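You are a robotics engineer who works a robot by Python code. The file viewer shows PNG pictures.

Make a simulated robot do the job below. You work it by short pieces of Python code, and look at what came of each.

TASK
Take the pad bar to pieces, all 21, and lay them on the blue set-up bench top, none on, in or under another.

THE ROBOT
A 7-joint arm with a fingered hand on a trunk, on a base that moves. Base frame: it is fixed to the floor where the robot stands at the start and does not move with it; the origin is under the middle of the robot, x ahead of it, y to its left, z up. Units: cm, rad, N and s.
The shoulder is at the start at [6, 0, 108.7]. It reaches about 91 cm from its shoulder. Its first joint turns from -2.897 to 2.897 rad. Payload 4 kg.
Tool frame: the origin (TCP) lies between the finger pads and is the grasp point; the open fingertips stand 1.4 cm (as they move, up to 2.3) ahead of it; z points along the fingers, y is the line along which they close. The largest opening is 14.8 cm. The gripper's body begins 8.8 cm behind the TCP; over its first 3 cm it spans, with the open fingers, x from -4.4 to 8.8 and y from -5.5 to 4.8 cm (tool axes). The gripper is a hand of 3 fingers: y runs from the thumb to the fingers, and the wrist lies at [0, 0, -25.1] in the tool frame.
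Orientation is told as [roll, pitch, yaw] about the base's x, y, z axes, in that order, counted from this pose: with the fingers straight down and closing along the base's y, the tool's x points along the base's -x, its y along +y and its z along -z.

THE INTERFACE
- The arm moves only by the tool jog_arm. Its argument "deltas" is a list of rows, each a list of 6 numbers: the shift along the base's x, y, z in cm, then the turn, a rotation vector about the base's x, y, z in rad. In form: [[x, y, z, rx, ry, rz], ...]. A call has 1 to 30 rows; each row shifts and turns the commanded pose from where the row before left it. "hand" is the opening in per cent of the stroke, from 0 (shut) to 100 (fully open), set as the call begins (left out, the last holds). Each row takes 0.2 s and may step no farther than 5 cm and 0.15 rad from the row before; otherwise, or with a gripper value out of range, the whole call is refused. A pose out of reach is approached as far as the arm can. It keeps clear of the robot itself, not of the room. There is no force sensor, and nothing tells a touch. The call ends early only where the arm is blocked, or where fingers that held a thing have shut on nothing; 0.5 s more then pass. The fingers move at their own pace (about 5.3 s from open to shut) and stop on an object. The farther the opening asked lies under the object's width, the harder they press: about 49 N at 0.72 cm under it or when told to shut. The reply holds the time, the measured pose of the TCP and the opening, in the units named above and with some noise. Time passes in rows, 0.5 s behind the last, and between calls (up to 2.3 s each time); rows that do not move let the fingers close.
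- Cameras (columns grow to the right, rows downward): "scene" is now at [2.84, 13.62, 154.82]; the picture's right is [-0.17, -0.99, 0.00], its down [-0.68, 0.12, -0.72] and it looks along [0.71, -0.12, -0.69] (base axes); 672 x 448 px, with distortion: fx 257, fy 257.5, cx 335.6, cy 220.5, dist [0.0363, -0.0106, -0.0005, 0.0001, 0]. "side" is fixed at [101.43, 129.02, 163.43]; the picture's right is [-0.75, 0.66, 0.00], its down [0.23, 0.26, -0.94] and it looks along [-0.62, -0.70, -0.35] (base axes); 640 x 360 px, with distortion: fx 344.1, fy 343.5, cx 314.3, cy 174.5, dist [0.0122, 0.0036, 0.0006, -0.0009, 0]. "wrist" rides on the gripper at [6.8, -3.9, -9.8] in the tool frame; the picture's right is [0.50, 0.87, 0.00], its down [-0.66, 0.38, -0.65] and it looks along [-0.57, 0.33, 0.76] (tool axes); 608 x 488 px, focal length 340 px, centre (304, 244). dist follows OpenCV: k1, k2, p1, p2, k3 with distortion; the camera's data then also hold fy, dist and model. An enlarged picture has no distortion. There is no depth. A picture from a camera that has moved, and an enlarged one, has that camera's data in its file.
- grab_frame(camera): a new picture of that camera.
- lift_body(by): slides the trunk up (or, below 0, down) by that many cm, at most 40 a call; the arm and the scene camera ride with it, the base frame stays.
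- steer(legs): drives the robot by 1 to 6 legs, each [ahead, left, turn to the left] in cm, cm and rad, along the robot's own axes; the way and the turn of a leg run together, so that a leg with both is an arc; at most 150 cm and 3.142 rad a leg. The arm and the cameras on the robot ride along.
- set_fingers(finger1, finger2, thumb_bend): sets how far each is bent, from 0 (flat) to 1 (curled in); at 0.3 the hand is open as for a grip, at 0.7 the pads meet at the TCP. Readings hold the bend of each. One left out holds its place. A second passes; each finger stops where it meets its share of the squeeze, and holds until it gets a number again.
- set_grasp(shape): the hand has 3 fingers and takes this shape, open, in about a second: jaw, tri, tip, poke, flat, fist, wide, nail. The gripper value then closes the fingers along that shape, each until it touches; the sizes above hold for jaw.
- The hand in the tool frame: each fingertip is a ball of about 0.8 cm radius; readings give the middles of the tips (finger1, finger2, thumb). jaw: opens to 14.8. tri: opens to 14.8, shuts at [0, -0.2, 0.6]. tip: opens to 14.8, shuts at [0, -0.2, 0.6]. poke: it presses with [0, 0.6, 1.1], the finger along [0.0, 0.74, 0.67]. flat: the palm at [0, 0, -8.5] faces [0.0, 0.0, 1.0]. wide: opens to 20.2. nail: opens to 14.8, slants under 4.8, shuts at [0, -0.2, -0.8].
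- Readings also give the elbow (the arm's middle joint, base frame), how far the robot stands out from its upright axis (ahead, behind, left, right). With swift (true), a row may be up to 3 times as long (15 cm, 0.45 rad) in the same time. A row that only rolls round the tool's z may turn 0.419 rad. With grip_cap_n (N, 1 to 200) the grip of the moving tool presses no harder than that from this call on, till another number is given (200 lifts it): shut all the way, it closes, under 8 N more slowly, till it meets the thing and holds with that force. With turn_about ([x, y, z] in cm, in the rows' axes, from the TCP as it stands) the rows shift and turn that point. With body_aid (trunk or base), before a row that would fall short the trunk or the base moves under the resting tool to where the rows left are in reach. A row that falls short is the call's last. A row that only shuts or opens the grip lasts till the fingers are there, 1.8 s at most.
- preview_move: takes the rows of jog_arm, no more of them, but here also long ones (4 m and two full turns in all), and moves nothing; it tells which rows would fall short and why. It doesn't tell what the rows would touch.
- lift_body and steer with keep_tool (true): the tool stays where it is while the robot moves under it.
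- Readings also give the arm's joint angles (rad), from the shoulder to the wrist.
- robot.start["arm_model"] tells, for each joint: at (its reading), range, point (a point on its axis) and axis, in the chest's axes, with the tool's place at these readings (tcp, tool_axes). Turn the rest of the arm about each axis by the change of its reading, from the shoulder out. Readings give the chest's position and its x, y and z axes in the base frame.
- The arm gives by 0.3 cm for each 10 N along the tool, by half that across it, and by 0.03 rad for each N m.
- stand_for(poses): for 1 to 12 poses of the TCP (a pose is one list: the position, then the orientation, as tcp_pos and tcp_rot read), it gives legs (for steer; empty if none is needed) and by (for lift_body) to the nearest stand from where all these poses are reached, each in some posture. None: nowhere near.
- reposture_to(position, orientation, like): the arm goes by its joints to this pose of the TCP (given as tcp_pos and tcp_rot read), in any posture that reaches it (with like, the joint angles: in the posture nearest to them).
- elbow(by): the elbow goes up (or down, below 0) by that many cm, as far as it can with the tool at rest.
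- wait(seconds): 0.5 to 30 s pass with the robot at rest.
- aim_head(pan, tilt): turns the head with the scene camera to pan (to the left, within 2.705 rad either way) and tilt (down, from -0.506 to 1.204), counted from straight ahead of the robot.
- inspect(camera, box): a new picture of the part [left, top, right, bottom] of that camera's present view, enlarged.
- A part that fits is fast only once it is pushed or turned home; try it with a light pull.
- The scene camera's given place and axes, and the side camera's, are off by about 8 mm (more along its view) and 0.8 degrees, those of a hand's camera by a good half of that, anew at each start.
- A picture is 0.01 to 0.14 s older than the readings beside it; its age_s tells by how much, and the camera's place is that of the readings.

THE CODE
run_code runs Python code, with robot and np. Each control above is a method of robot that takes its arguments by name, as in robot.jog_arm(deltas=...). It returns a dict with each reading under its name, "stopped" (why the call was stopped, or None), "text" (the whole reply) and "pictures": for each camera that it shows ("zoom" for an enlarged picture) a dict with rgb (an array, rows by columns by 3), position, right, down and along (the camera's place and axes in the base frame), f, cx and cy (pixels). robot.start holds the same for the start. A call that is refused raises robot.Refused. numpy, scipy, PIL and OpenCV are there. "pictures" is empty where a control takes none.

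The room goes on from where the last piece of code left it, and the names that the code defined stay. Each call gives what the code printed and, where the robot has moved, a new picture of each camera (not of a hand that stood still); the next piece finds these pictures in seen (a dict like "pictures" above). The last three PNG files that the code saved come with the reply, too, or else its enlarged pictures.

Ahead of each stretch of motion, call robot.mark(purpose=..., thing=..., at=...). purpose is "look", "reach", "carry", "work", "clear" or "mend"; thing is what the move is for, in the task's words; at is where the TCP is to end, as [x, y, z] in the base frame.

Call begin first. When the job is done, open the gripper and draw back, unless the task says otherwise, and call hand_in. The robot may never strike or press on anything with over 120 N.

Request:
begin()

```text
The code runs in /workdir/runs/start0.
clock: 0.0
tcp_pos: [26.21, -19.11, 124.51]
tcp_rot: [0.0, -0.001, -0.001]
gripper_width: 14.78
shape: jaw
bend: [0.3, 0.3, 0.3]
fingertips: [[7.09, 4.11, 0.62], [-7.14, 4.09, 0.59], [0.06, -8.25, 0.58]]
joint angles: [0.85, -0.227, 0.07, 1.684, 0.016, 1.682, -2.349]
elbow: [3.51, 3.33, 142.28]
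trunk travel left (down, up): [-52.2, 6.8]
robot x, y, heading: [-0.23, 0.12, 0.0]
stands out: [34.4, 28.5, 32.5, 28.2]
chest position: [0.09, 0.12, 108.78]
chest axes: [[1.0, 0.0, 0.0], [0.0, 1.0, 0.0], [0.0, 0.0, 1.0]]
head pan, tilt: [-0.166, 0.768]
at 0 s; pictures: scene, wrist, side
```

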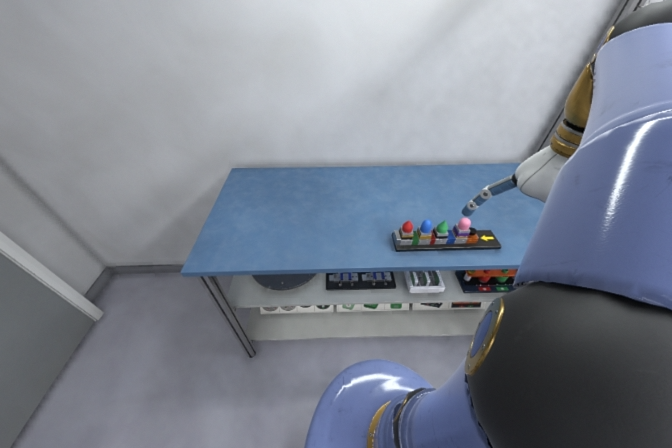

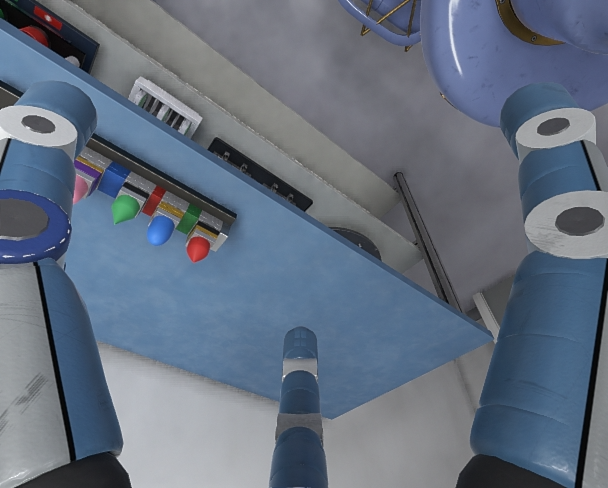

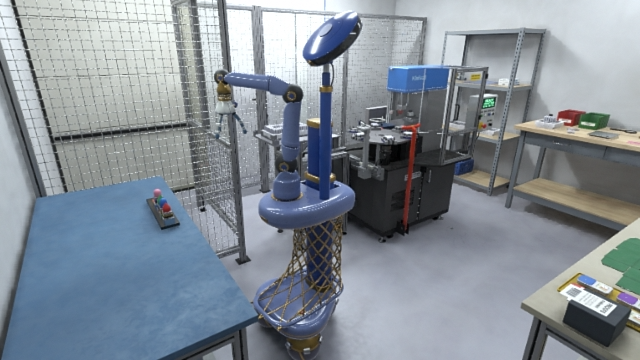

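```python
print(robot.start.keys())
print(robot.start['arm_model'])
for c,p in robot.start['pictures'].items():
    print(c,{k:v for k,v in p.items() if k!='rgb'})
a=robot.inspect(camera='scene',box=[385,195,510,275])
b=robot.inspect(camera='side',box=[125,180,205,240])
c=robot.inspect(camera='wrist',box=[60,120,260,280])
for r in (a,b,c):
    print(r['text']); print({k:v for k,v in r['pictures']['zoom'].items() if k!='rgb'}, r['pictures']['zoom']['rgb'].shape)
```

```text
dict_keys(['stopped', 'text', 'clock', 'tcp_pos', 'tcp_rot', 'gripper_width', 'shape', 'bend', 'fingertips', 'joint angles', 'elbow', 'trunk travel left (down, up)', 'robot x, y, heading', 'stands out', 'chest position', 'chest axes', 'head pan, tilt', 'pictures', 'arm_model'])
{'at': [0.85067, -0.22602, 0.07069, 1.68354, 0.01623, 1.6832, -2.35009], 'range': [[-2.86234, 2.86234], [-1.46608, 2.05949], [-2.56563, 2.56563], [0.03491, 2.56563], [-2.86234, 2.86234], [-2.00713, 2.00713], [-3.00197, 3.00197]], 'point': [[6.0, 0.0, -16.17], [6.0, 0.0, 0.02], [4.51, 1.7, 9.86], [3.56, 3.17, 33.64], [10.62, -3.74, 38.43], [26.16, -19.1, 40.9], [26.16, -19.1, 33.9]], 'axis': [[0.0, 0.0, -1.0], [0.7517, 0.6595, 0.0], [-0.1478, 0.1684, 0.9746], [0.7045, 0.7096, -0.0158], [0.7064, -0.6988, 0.1125], [0.7032, 0.7109, 0.0004], [0.0004, 0.0001, -1.0]], 'slides': [False, False, False, False, False, False, False], 'tcp': [26.17, -19.1, 15.84], 'tool_axes': [[-1.0, 0.0007, -0.0004], [0.0007, 1.0, 0.0001], [0.0004, 0.0001, -1.0]]}
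scene {'position': array([  2.84,  13.62, 154.82]), 'right': array([-0.1657, -0.9862,  0.    ]), 'down': array([-0.6847,  0.115 , -0.7197]), 'along': array([ 0.7098, -0.1193, -0.6942]), 'f': 257.0, 'cx': 335.6, 'cy': 220.5, 'fy': 257.5, 'dist': array([ 0.0363, -0.0106, -0.0005,  0.0001,  0.    ]), 'model': 'radial', 'age_s': 0.031}
wrist {'position': array([ 19.19, -23.03, 134.29]), 'right': array([-4.998e-01,  8.662e-01,  7.000e-04]), 'down': array([0.6556, 0.3778, 0.6538]), 'along': array([ 0.566 ,  0.3273, -0.7567]), 'f': 339.9, 'cx': 304.0, 'cy': 244.0, 'age_s': 0.021}
side {'position': array([101.43, 129.02, 163.43]), 'right': array([-0.7477,  0.664 ,  0.    ]), 'down': array([ 0.2342,  0.2637, -0.9357]), 'along': array([-0.6214, -0.6996, -0.3527]), 'f': 344.1, 'cx': 314.3, 'cy': 174.5, 'fy': 343.5, 'dist': array([ 0.0122,  0.0036,  0.0006, -0.0009,  0.    ]), 'model': 'radial', 'age_s': 0.065}
5.48 times; it has an f, cx and cy of its own
{'position': array([  2.84,  13.62, 154.82]), 'right': array([-0.1657, -0.9862,  0.    ]), 'down': array([-0.6847,  0.115 , -0.7197]), 'along': array([ 0.7098, -0.1193, -0.6942]), 'f': 1408.1, 'cx': -270.0, 'cy': 144.9, 'age_s': 0.031} (448, 672, 3)
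5.97 times; it has an f, cx and cy of its own
{'position': array([101.43, 129.02, 163.43]), 'right': array([-0.7477,  0.664 ,  0.    ]), 'down': array([ 0.2342,  0.2637, -0.9357]), 'along': array([-0.6214, -0.6996, -0.3527]), 'f': 2054.6, 'cx': 1207.2, 'cy': -32.4, 'age_s': 0.065} (358, 640, 3)
3.04 times; it has an f, cx and cy of its own
{'position': array([ 19.19, -23.03, 134.29]), 'right': array([-4.998e-01,  8.662e-01,  7.000e-04]), 'down': array([0.6556, 0.3778, 0.6538]), 'along': array([ 0.566 ,  0.3273, -0.7567]), 'f': 1033.3, 'cx': 741.8, 'cy': 377.8, 'age_s': 0.021} (488, 608, 3)
at 0 s; pictures: 002_zoom.png, 003_zoom.png, 004_zoom.png
```

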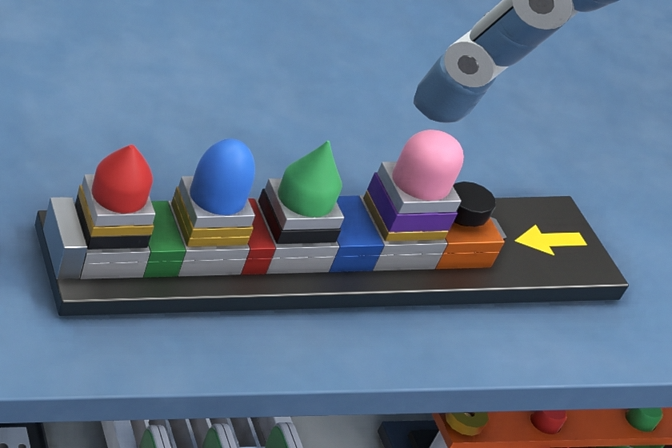

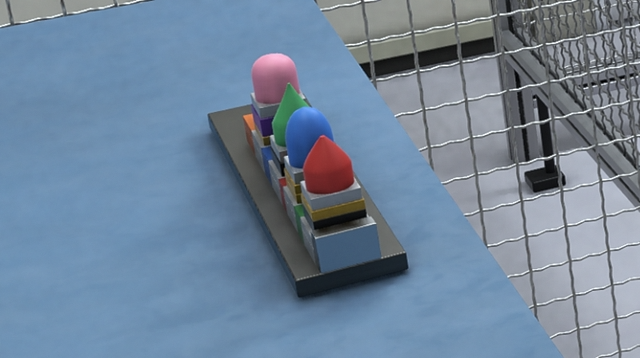

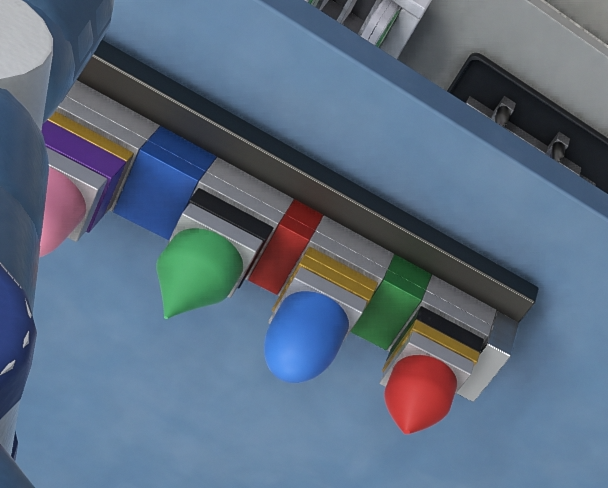

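```python
from PIL import Image
import cv2
def save(img,name,s=1):
    im=Image.fromarray(img)
    if s!=1: im=im.resize((int(im.width*s),int(im.height*s)),Image.LANCZOS)
    im.save(name)
Z={}
Z['s1']=robot.inspect(camera='scene',box=[388,213,448,253])['pictures']['zoom']
Z['s2']=robot.inspect(camera='scene',box=[432,211,492,251])['pictures']['zoom']
Z['d1']=robot.inspect(camera='side',box=[135,185,190,233])['pictures']['zoom']
for k in Z: 
    save(Z[k]['rgb'],k+'.png',2); print(Z[k]['rgb'].shape,Z[k]['f'])
```

```text
(448, 672, 3) 2891.8
(448, 672, 3) 2897.6
(358, 640, 3) 2572.6
at 0 s; pictures: s1.png, s2.png, d1.png
```

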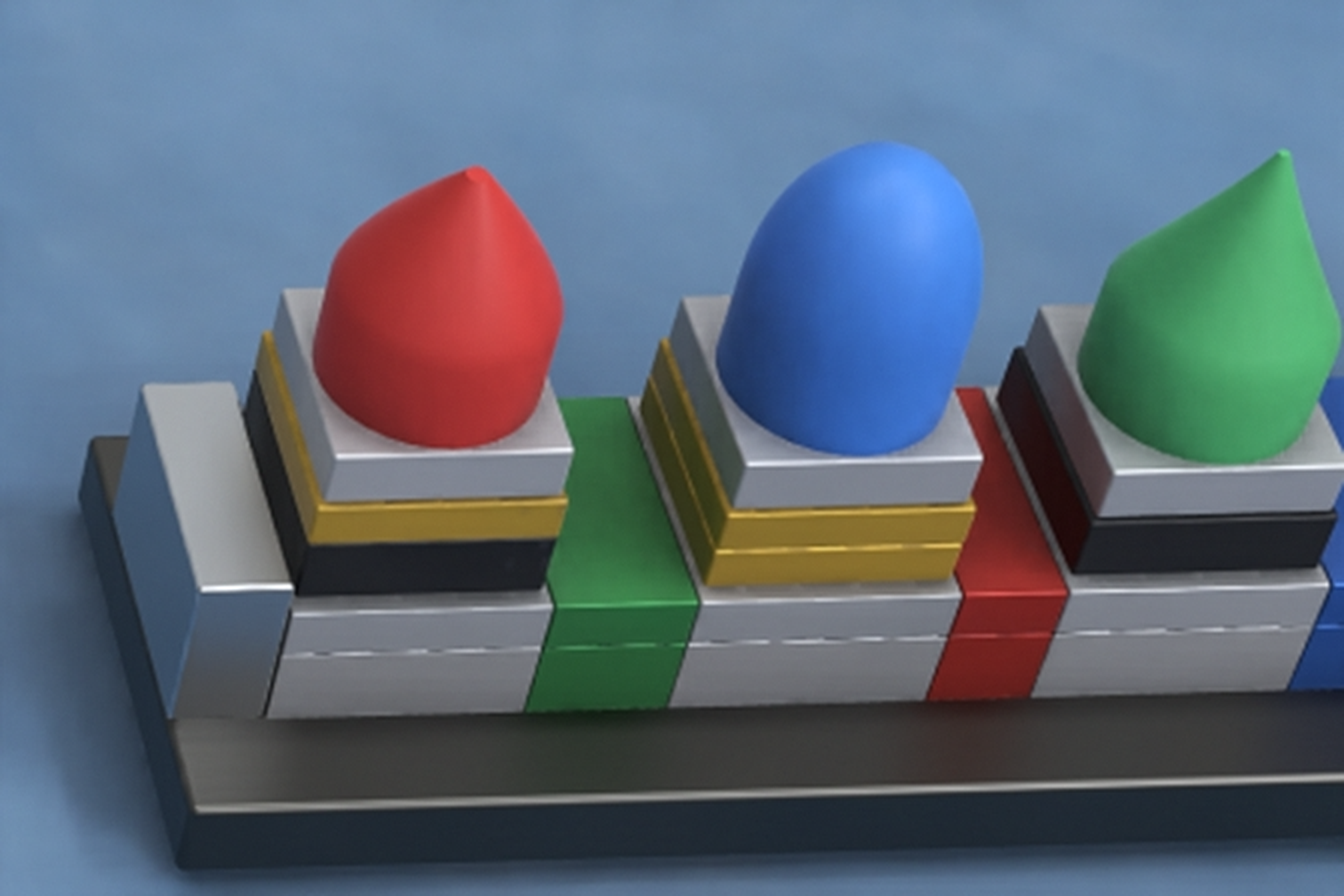

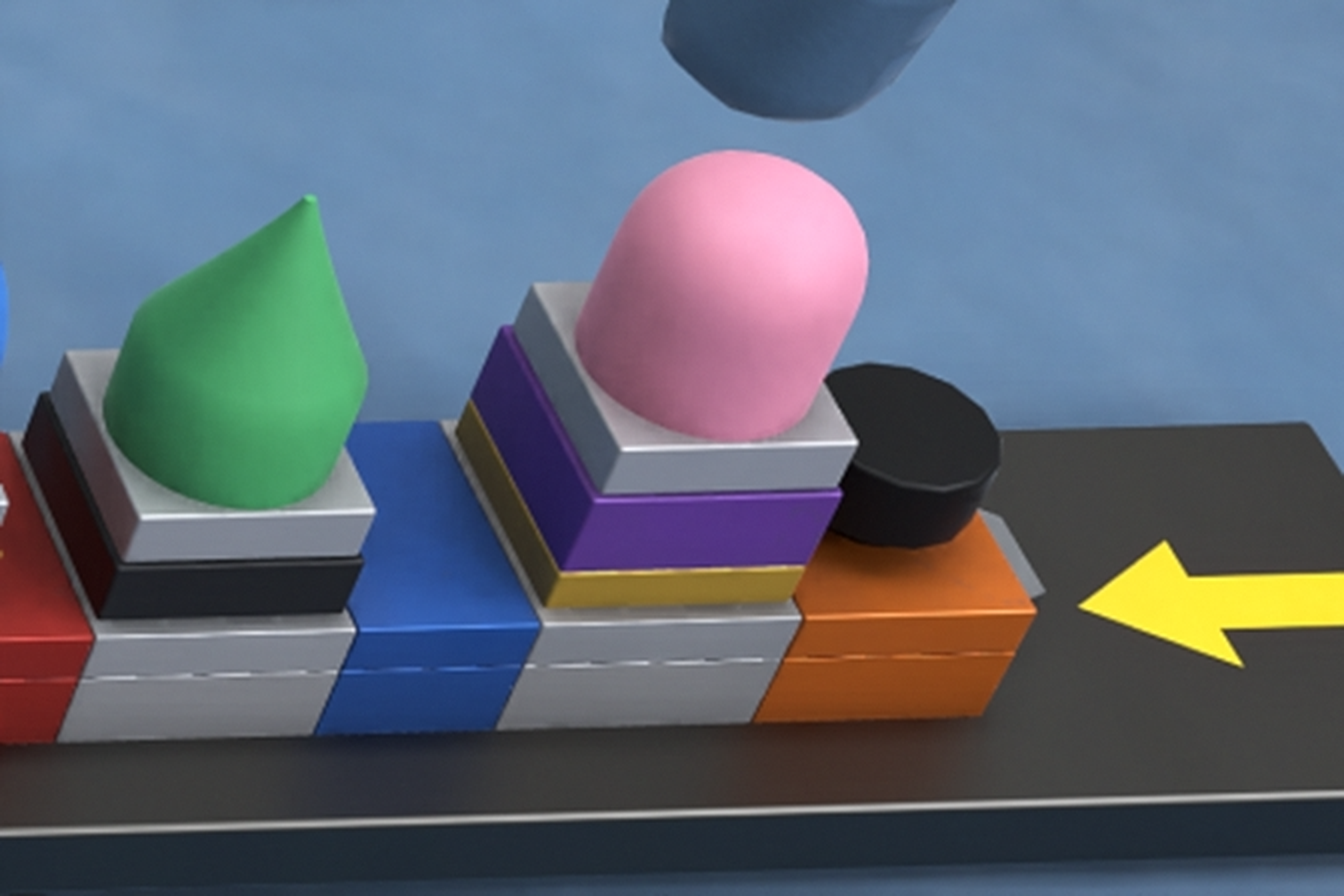

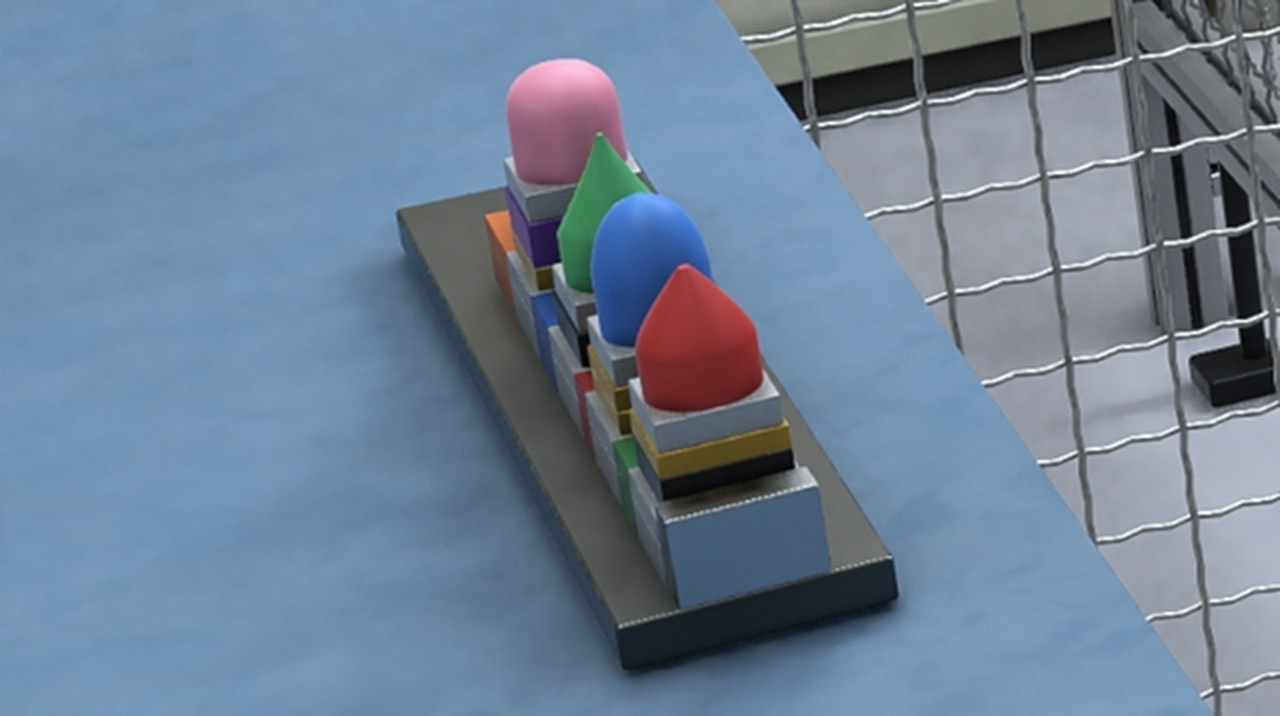

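```python
def ray(p,u,v):
    f=p['f'];fy=p.get('fy',f)
    if 'dist' in p:
        K=np.array([[f,0,p['cx']],[0,fy,p['cy']],[0,0,1]])
        x,y=cv2.undistortPoints(np.array([[[u,v]]],float),K,np.array(p['dist']))[0,0]
    else: x,y=(u-p['cx'])/f,(v-p['cy'])/fy
    d=x*np.array(p['right'])+y*np.array(p['down'])+np.array(p['along'])
    return np.array(p['position'],float),d/np.linalg.norm(d)
def tri(rs):
    A=np.zeros((3,3));b=np.zeros(3)
    for o,d in rs:
        M=np.eye(3)-np.outer(d,d);A+=M;b+=M@o
    X=np.linalg.solve(A,b)
    return X,[float(np.linalg.norm(np.cross(X-o,d)).round(2)) for o,d in rs]
def onz(p,u,v,z):
    o,d=ray(p,u,v);return o+d*(z-o[2])/d[2]
def proj(p,X):
    X=np.atleast_2d(X)-p['position']
    c=np.stack([X@p['right'],X@p['down'],X@p['along']],1)
    x=c[:,0]/c[:,2];y=c[:,1]/c[:,2]
    if 'dist' in p:
        k1,k2,p1,p2,k3=p['dist'];r2=x*x+y*y;s=1+k1*r2+k2*r2**2+k3*r2**3
        x,y=x*s+2*p1*x*y+p2*(r2+2*x*x),y*s+p1*(r2+2*y*y)+2*p2*x*y
    return np.stack([x*p['f']+p['cx'],y*p.get('fy',p['f'])+p['cy']],1)
np.set_printoptions(precision=2,suppress=True,linewidth=150)
Z['s0']=a['pictures']['zoom'];Z['w0']=c['pictures']['zoom']
h=lambda k,u,v:ray(Z[k],u/2,v/2)
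print('redtip',tri([h('s1',475,168),h('d1',685,265)]),tri([h('s1',475,168),h('d1',685,265),ray(Z['w0'],409,433)]))
print('greentip',tri([h('s1',1283,151),h('d1',600,133)]),tri([h('s1',1283,151),h('d1',600,133),ray(Z['w0'],167,318)]))
print('plate -x+y',tri([h('s1',193,808),h('d1',892,556),ray(Z['w0'],533,303)]))
print('plate +x+y',tri([h('s1',92,438),h('d1',619,627)]))
print('plate +x-y',tri([h('s2',1305,423),h('d1',398,211)]))
print('plate bottom -x+y',tri([h('s1',180,868),h('d1',898,597),ray(Z['w0'],538,288)]))
print('stop +x+y',tri([h('s1',145,385),h('d1',666,518),ray(Z['w0'],475,401)]))
print('stop -x+y',tri([h('s1',200,588),h('d1',818,485),ray(Z['w0'],510,355)]))
Z['w1']=robot.inspect(camera='wrist',box=[150,185,250,270])['pictures']['zoom']
Z['w2']=robot.inspect(camera='wrist',box=[65,140,170,230])['pictures']['zoom']
Z['t']=robot.inspect(camera='side',box=[0,165,290,360])['pictures']['zoom']
for k in ['w1','w2','t']: save(Z[k]['rgb'],k+'.png',2)
```

```text
redtip (array([ 58.08, -19.78,  97.06]), [0.11, 0.11]) (array([ 58.11, -19.62,  97.21]), [0.22, 0.08, 0.18])
greentip (array([ 56.55, -31.48,  97.04]), [0.14, 0.14]) (array([ 56.59, -31.31,  97.17]), [0.25, 0.09, 0.18])
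plate -x+y (array([ 54.74, -15.85,  87.71]), [0.26, 0.02, 0.27])
plate +x+y (array([ 62.39, -17.02,  87.47]), [0.17, 0.17])
plate +x-y (array([ 57.79, -52.3 ,  87.5 ]), [0.15, 0.15])
plate bottom -x+y (array([ 54.73, -15.84,  86.3 ]), [0.27, 0.04, 0.25])
stop +x+y (array([ 60.64, -16.59,  90.74]), [0.29, 0.16, 0.19])
stop -x+y (array([ 56.47, -16.05,  90.66]), [0.23, 0.03, 0.21])
at 0 s; pictures: w1.png, w2.png, t.png
```

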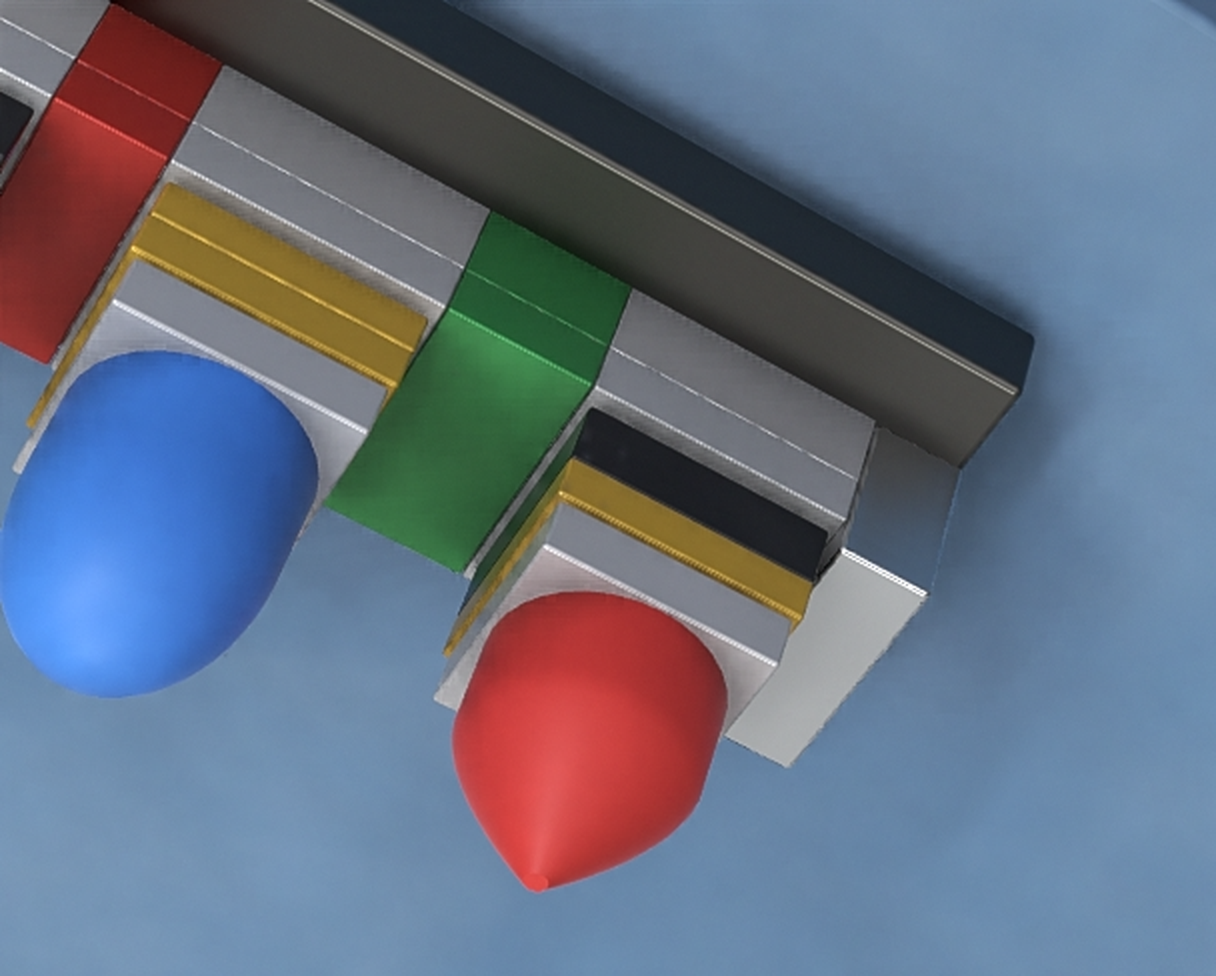

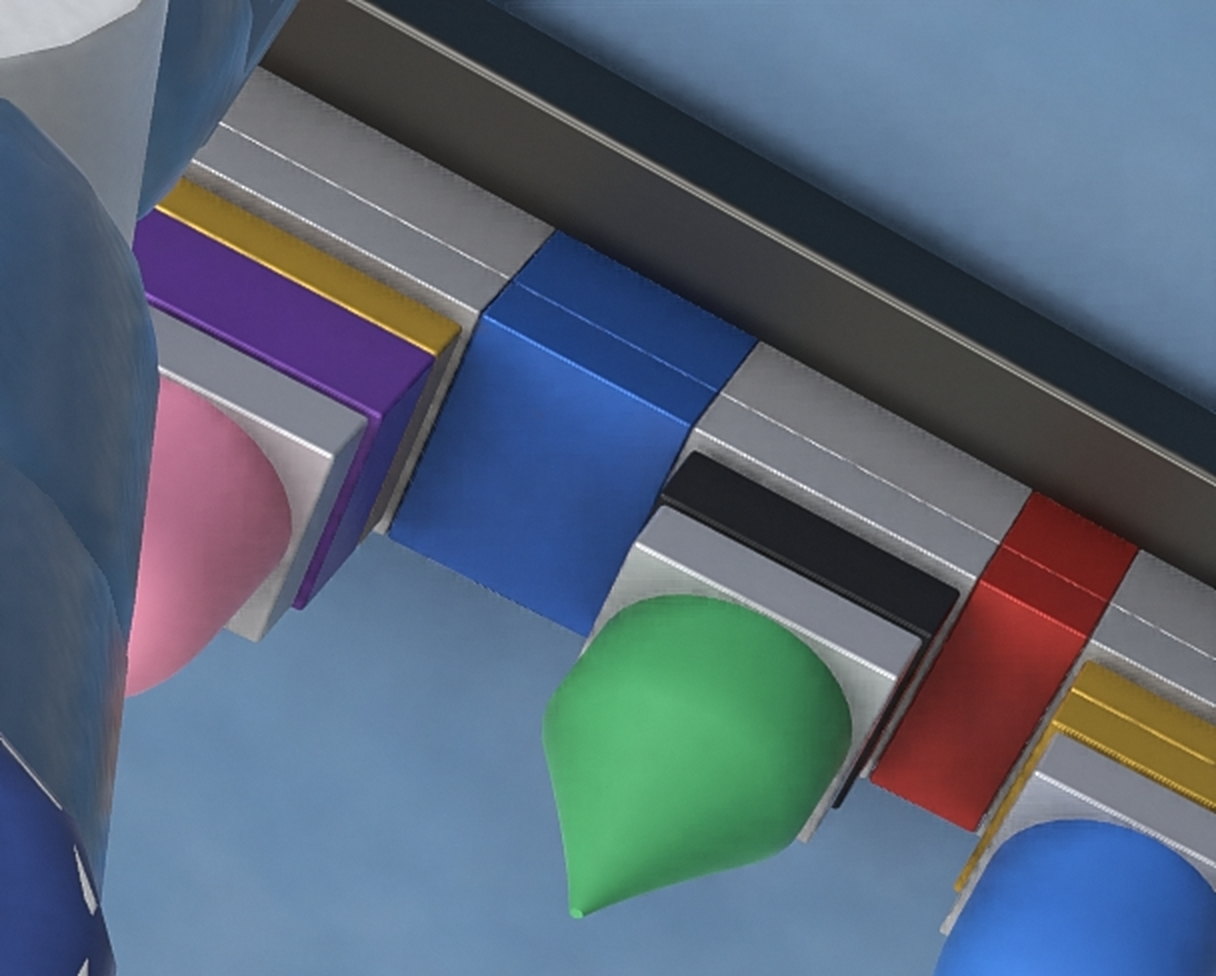

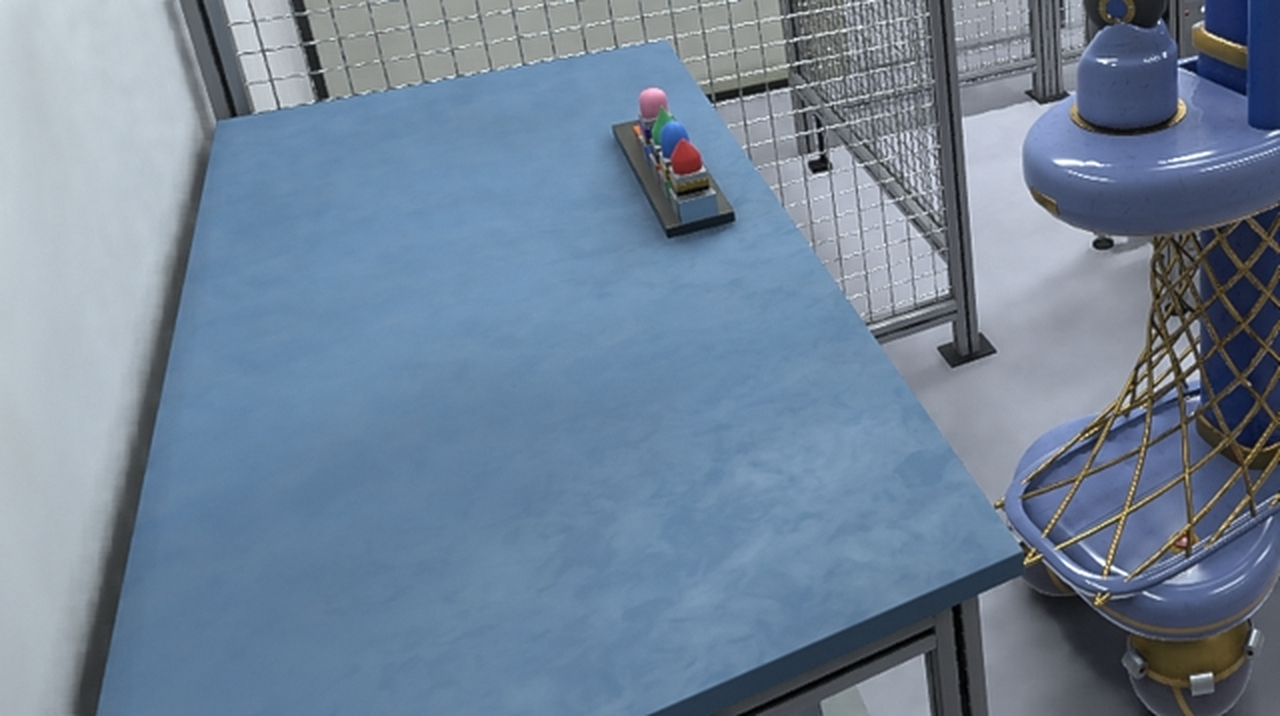

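```python
from scipy.optimize import least_squares
from scipy.spatial.transform import Rotation as Rot
P0=dict(x0=58.4,y0=-17.7,z0=87.6,yaw=-0.13,Lc=4.0,W=4.2,H=2.3,g=2.2,r=1.6,b=2.8,cl=3.6,S=3.7,ty=.8,tk=1.2,tp=1.6,B=3.4,tb=1.0,stL=1.4,stH=3.0,pW=8,p0=-1.4,p1=34,pT=1.2,hr=4.2,hg=5.0)
def mpts(P):
    g=type('o',(),P);M={}
    e=np.cumsum([0,g.Lc,g.g,g.Lc,g.r,g.Lc,g.b,g.Lc,g.cl])
    for i,s in enumerate(e):
        M[f'e{i}FB']=(s,-g.W/2,0);M[f'e{i}FT']=(s,-g.W/2,g.H);M[f'e{i}BT']=(s,g.W/2,g.H);M[f'e{i}BB']=(s,g.W/2,0)
    st={1:[g.tk,g.ty],2:[g.ty,g.ty],3:[g.tk],4:[g.ty,g.tp]}
    for k in st:
        c=e[2*k-2]+g.Lc/2;zs=g.H+np.cumsum([0]+st[k])
        for n,(a,b) in dict(FL=(-1,-1),FR=(1,-1),BL=(-1,1),BR=(1,1)).items():
            for j,z in enumerate(zs): M[f's{k}{j}{n}']=(c+a*g.S/2,b*g.S/2,z)
            M[f'p{k}{n}']=(c+a*g.B/2,b*g.B/2,zs[-1]+g.tb)
        M[f'c{k}']=(c,0,zs[-1]+g.tb)
    M['rt']=np.add(M['c1'],(0,0,g.hr));M['gt']=np.add(M['c3'],(0,0,g.hg))
    for n,t in (('F',-1),('B',1)):
        M['stO'+n]=(-g.stL,t*g.W/2,g.stH);M['stI'+n]=(0,t*g.W/2,g.stH)
        for m,s in (('L',g.p0),('R',g.p1)):
            M['pl'+n+m]=(s,t*g.pW/2,0);M['pb'+n+m]=(s,t*g.pW/2,-g.pT)
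    return M
def b2w(P,q):
    c,s=np.cos(P['yaw']),np.sin(P['yaw'])
    q=np.array(q,float)
    return np.array([P['x0'],P['y0'],P['z0']])+q[...,0:1]*np.array([s,-c,0])+q[...,1:2]*np.array([c,s,0])+q[...,2:3]*np.array([0,0,1.])
def w2b(P,X):
    c,s=np.cos(P['yaw']),np.sin(P['yaw'])
    d=np.array(X)-np.array([P['x0'],P['y0'],P['z0']])
    return d@np.array([[s,-c,0],[c,s,0],[0,0,1]]).T
OBS={
's1':('scene',2,dict(e0FB=(266,717),e0FT=(292,610),e1FB=(526,711),e1FT=(553,604),e2FB=(669,708),e2FT=(698,601),e2BT=(628,398),e3FB=(927,701),e3FT=(961,594),e4FB=(1031,698),e4FT=(1067,592),e4BT=(984,389),e5FB=(1287,691),e5FT=(1329,585),
 p1FL=(336,455),p1FR=(572,449),p1BL=(283,290),p2FL=(746,464),p2FR=(981,458),p2BL=(683,298),p3FL=(1114,472),p3BL=(1042,307),s12FL=(319,504),s12FR=(567,497),s12BL=(264,333),s11FL=(309,545),s10FL=(298,596),s10FR=(545,589),
 s22FL=(727,512),s22FR=(975,505),s22BL=(663,340),s21FL=(717,550),s20FL=(707,587),s20FR=(955,581),s31FL=(1093,520),s30FL=(1075,575),s31BL=(1017,348),rt=(475,170),gt=(1283,153),stOB=(145,385),stIB=(233,383),stOF=(200,588),stIF=(292,586),plFL=(193,808),plBL=(92,438),pbFL=(180,868))),
's2':('scene',2,dict(e4FB=(59,743),e4FT=(93,636),e5FB=(316,736),e5FT=(356,629),e6FB=(496,730),e6FT=(540,624),e6BT=(441,421),e7FB=(752,723),e7FT=(803,617),e8FB=(982,716),e8FT=(1035,610),p4FL=(622,447),p4FR=(857,441),p4BL=(533,284),s42FL=(594,496),s42FR=(842,489),s42BL=(503,327),s41FL=(561,571),s40FL=(546,608),s40FR=(793,601),p3FL=(140,517),p3FR=(374,511),p3BL=(67,352),plBR=(1305,423))),
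's0':('scene',1,dict(plFR=(628,285),pbFR=(620,299))),
'd1':('side',2,dict(rt=(685,266),gt=(600,134),plBL=(619,627),plFL=(892,556),plBR=(398,211),pbFL=(898,597),pbBL=(625,670),stOB=(666,518),stOF=(818,485),p1BL=(651,421),p1FL=(780,394))),
'w1':('wrist',2,dict(e0FB=(876,424),e0FT=(845,521),e1FB=(630,289),e1FT=(595,385),e2FB=(491,212),e2FT=(448,308),e2BT=(328,502),e1BT=(463,574),e3FB=(222,66),e3FT=(170,160),e4FT=(55,98),e3BT=(50,363),p1FL=(777,664),p1FR=(545,546),p1BR=(434,698),p2FL=(366,433),p2FR=(114,301),p2BR=(13,468),rt=(538,882),stOF=(927,595),stIF=(845,550),stOB=(790,767),plFL=(1018,392),pbFL=(1034,338),s10FR=(592,408),s11FR=(573,459),s12FR=(560,493),s20FR=(168,183),s21FR=(151,214),s22FR=(133,247),s22FL=(396,386))),
'w2':('wrist',2,dict(e7FB=(258,66),e6FB=(555,230),e6FT=(483,313),e5FB=(758,342),e5FT=(692,428),e6BT=(389,533),e4FB=(1034,490),e4FT=(978,580),e3FB=(1139,549),e3FT=(1087,638),e4BT=(870,777),e3BT=(977,831),p3FL=(895,679),p3FR=(636,543),p3BL=(806,842),p4FL=(331,457),p4BL=(259,642),gt=(577,913),s40FL=(461,326),s41FL=(435,357),s42FL=(380,418),s42BL=(301,610),s30FL=(959,592),s30FR=(693,451))),
}
def corr(p,e):
    # e: shift in camera axes (cm), turn in camera axes (rad)
    R=np.stack([p['right'],p['down'],p['along']],1)
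    U,_,Vt=np.linalg.svd(R);R=U@Vt
    R2=R@Rot.from_rotvec(e[3:6]).as_matrix()
    q=dict(p);q['position']=np.array(p['position'])+R@e[:3];q['right'],q['down'],q['along']=R2.T
    return q
keys=list(P0)
GROUP={}
def BA(verbose=True):
    cams=['scene','side','wrist']
    groups=sorted(set(GROUP.values()))
    def unpack(x):
        P=dict(zip(keys,x[:len(keys)]));E={c:x[len(keys)+6*i:len(keys)+6*i+6] for i,c in enumerate(cams+groups)};return P,E
    def res(x,det=False):
        P,E=unpack(x);M=mpts(P);r=[];D={}
        for k,(cam,sc,ob) in OBS.items():
            p=corr(Z[k],E[cam])
            if k in GROUP: p=corr(p,E[GROUP[k]])
            X=b2w(P,[M[n] for n in ob]);d=proj(p,X)*sc-np.array(list(ob.values()))
            D[k]=d;r+=list((d/2.5).ravel())
        for c in cams:
            s=.55 if c=='wrist' else 1
            r+=list(E[c][:3]/(np.array([.45,.45,.7])*s))+list(E[c][3:]/(.008*s))
        for g in groups:
            s=3 if g=='start' else 1
            r+=list(E[g][:3]/(.04*s))+list(E[g][3:]/(.001*s))
        return D if det else np.array(r)
    x0=np.r_[[P0[k] for k in keys],np.zeros(6*len(cams+groups))]
    s=least_squares(res,x0,loss='soft_l1',f_scale=2)
    P,E=unpack(s.x);sd=np.sqrt(np.diag(np.linalg.pinv(s.jac.T@s.jac)))
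    if verbose:
        print({k:(round(float(P[k]),3),round(float(sd[i]),2)) for i,k in enumerate(keys)})
        for c in cams: print(c,E[c][:3],E[c][3:]*57.3)
        for k,d in res(s.x,True).items(): print(k,'rms',np.sqrt((d**2).mean()).round(1),[(n,v.round(0)) for n,v in zip(OBS[k][2],d) if abs(v).max()>6])
    return P,E
P,E=BA()
sc=corr(robot.start['pictures']['scene'],E['scene']);zt=P['z0']-P['pT']
for uv in [(182,272),(232,168),(520,264),(520,163)]: X=onz(sc,*uv,zt);print(X,w2b(P,X))
for uv in [(217,121),(668,41),(1022,552)]: X=onz(corr(Z['t'],E['side']),uv[0]/2,uv[1]/2,zt);print(X,w2b(P,X))
print('fence foot',onz(corr(Z['t'],E['side']),966/2,350/2,0))
```

```text
{'x0': (59.131, 0.34), 'y0': (-17.609, 0.27), 'z0': (87.911, 0.38), 'yaw': (-0.13, 0.0), 'Lc': (4.012, 0.02), 'W': (4.3, 0.03), 'H': (2.388, 0.02), 'g': (2.217, 0.02), 'r': (1.606, 0.02), 'b': (2.812, 0.02), 'cl': (3.546, 0.04), 'S': (3.706, 0.02), 'ty': (0.803, 0.01), 'tk': (1.209, 0.02), 'tp': (1.61, 0.02), 'B': (3.514, 0.02), 'tb': (0.97, 0.02), 'stL': (1.449, 0.02), 'stH': (2.981, 0.03), 'pW': (7.838, 0.06), 'p0': (-1.451, 0.02), 'p1': (34.187, 0.19), 'pT': (1.407, 0.04), 'hr': (4.032, 0.04), 'hg': (4.797, 0.04)}
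scene [ 0.11  0.55 -0.6 ] [ 0.99 -0.42  0.11]
side [-0.24  0.24  0.03] [ 0.08 -0.14 -0.07]
wrist [-0.01  0.16 -0.07] [-0.25 -0.11 -0.13]
s1 rms 1.7 [('s20FR', array([-7., -2.]))]
s2 rms 1.6 []
s0 rms 0.6 []
d1 rms 1.5 []
w1 rms 1.9 [('e2BT', array([-8., -1.]))]
w2 rms 1.6 []
[58.94 54.47 86.5 ] [-71.44  -9.52  -1.41]
[120.84  46.81  86.5 ] [-71.87  52.84  -1.41]
[ 44.02 -53.31  86.5 ] [ 37.36 -10.36  -1.41]
[100.28 -94.95  86.5 ] [71.36 50.82 -1.41]
[100.49 -95.11  86.5 ] [71.5  51.04 -1.41]
[ 39.68 -85.18  86.5 ] [ 69.53 -10.53  -1.41]
[59.48 55.43 86.5 ] [-72.46  -9.11  -1.41]
fence foot [-12.1  -87.28   0.  ]
at 0 s; pictures: none, as the robot has not moved
```

```python
T=b2w(P,[16,-48,0])[:2]-np.array(robot.start['robot x, y, heading'][:2]);th=P['yaw']
c_,s_=np.cos(-th/2),np.sin(-th/2)
leg=[c_*T[0]-s_*T[1],s_*T[0]+c_*T[1],th]
print(leg)
robot.mark(purpose='reach',thing='pad bar',at=[float(v) for v in b2w(P,[16+19.2,-48+26.4,124.5-P['z0']])])
R=robot.steer(legs=[[float(v) for v in leg]]);print(R['text'])
```

```text
[np.float64(11.448910438335467), np.float64(-26.691400443313967), np.float64(-0.12986376546596565)]
clock: 2.4
tcp_pos: [33.01, -49.87, 124.55]
tcp_rot: [0.0, -0.001, -0.133]
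gripper_width: 14.78
shape: jaw
bend: [0.3, 0.3, 0.3]
fingertips: [[7.09, 4.11, 0.62], [-7.14, 4.09, 0.59], [0.06, -8.25, 0.58]]
joint angles: [0.85, -0.227, 0.07, 1.684, 0.016, 1.682, -2.349]
elbow: [13.51, -24.86, 142.52]
trunk travel left (down, up): [-52.2, 6.8]
robot x, y, heading: [9.61, -27.32, -0.132]
stands out: [34.4, 34.2, 32.5, 29.9]
chest position: [9.71, -27.49, 108.68]
chest axes: [[0.9912, -0.132, 0.0], [0.132, 0.9912, -0.0001], [0.0, 0.0001, 1.0]]
head pan, tilt: [-0.166, 0.768]
at 2 s; pictures: scene, wrist, side
```

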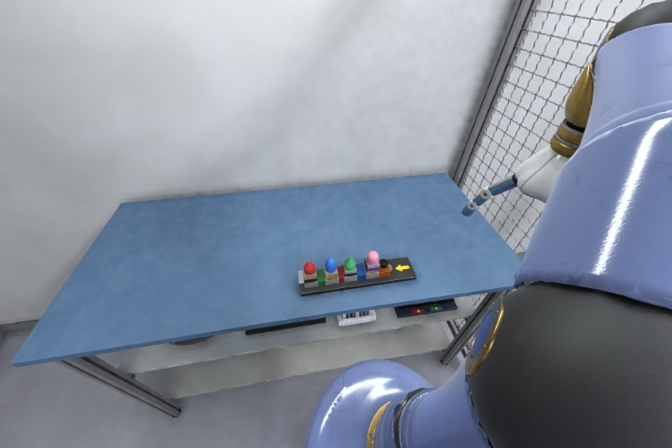

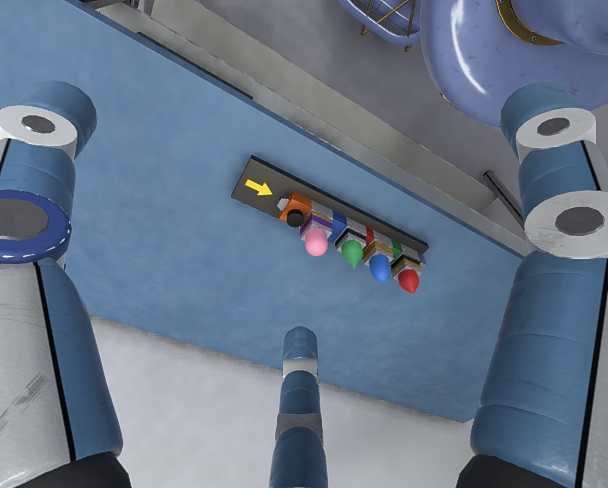

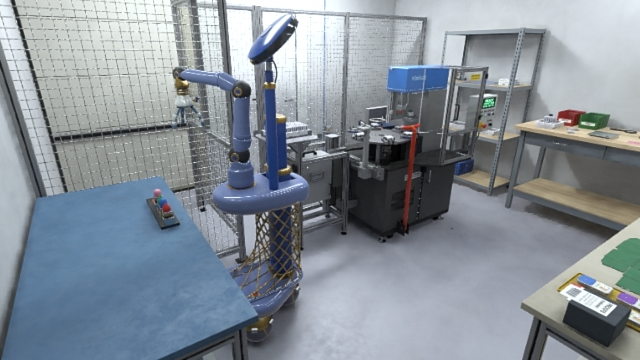

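```python
def zoom(cam,X,half,name=None,s=2,base=None):
    p=base or robot.grab_frame(camera=cam)['pictures'][cam]
    u,v=proj(corr(p,E[cam]),X)[0];Hh,Ww=p['rgb'].shape[:2]
    hx=half;hy=half*Hh/Ww
    u=np.clip(u,hx,Ww-hx);v=np.clip(v,hy,Hh-hy)
    z=robot.inspect(camera=cam,box=[int(u-hx),int(v-hy),int(u+hx),int(v+hy)])['pictures']['zoom']
    if name: Z[name]=z;save(z['rgb'],name+'.png',s)
    return z
def overlay(name,cam,names=None,s=2,pts=None):
    z=Z[name];im=np.array(Image.fromarray(z['rgb']).resize((z['rgb'].shape[1]*s,z['rgb'].shape[0]*s),Image.LANCZOS))
    M=mpts(P)
    Q=[M[n] for n in (names or [])]+list(pts if pts is not None else [])
    uv=proj(corr(z,E[cam]),b2w(P,Q))*s
    for u,v in uv: cv2.circle(im,(int(round(u)),int(round(v))),3,(0,255,255),1)
    save(im,name+'.png');return uv
zoom('wrist',b2w(P,[24,0,3]),50,'w3');zoom('wrist',b2w(P,[6,0,4]),52,'w4');zoom('scene',b2w(P,[16,0,3]),62,'s3')
```

```text
at 2 s; pictures: w3.png, w4.png, s3.png
```

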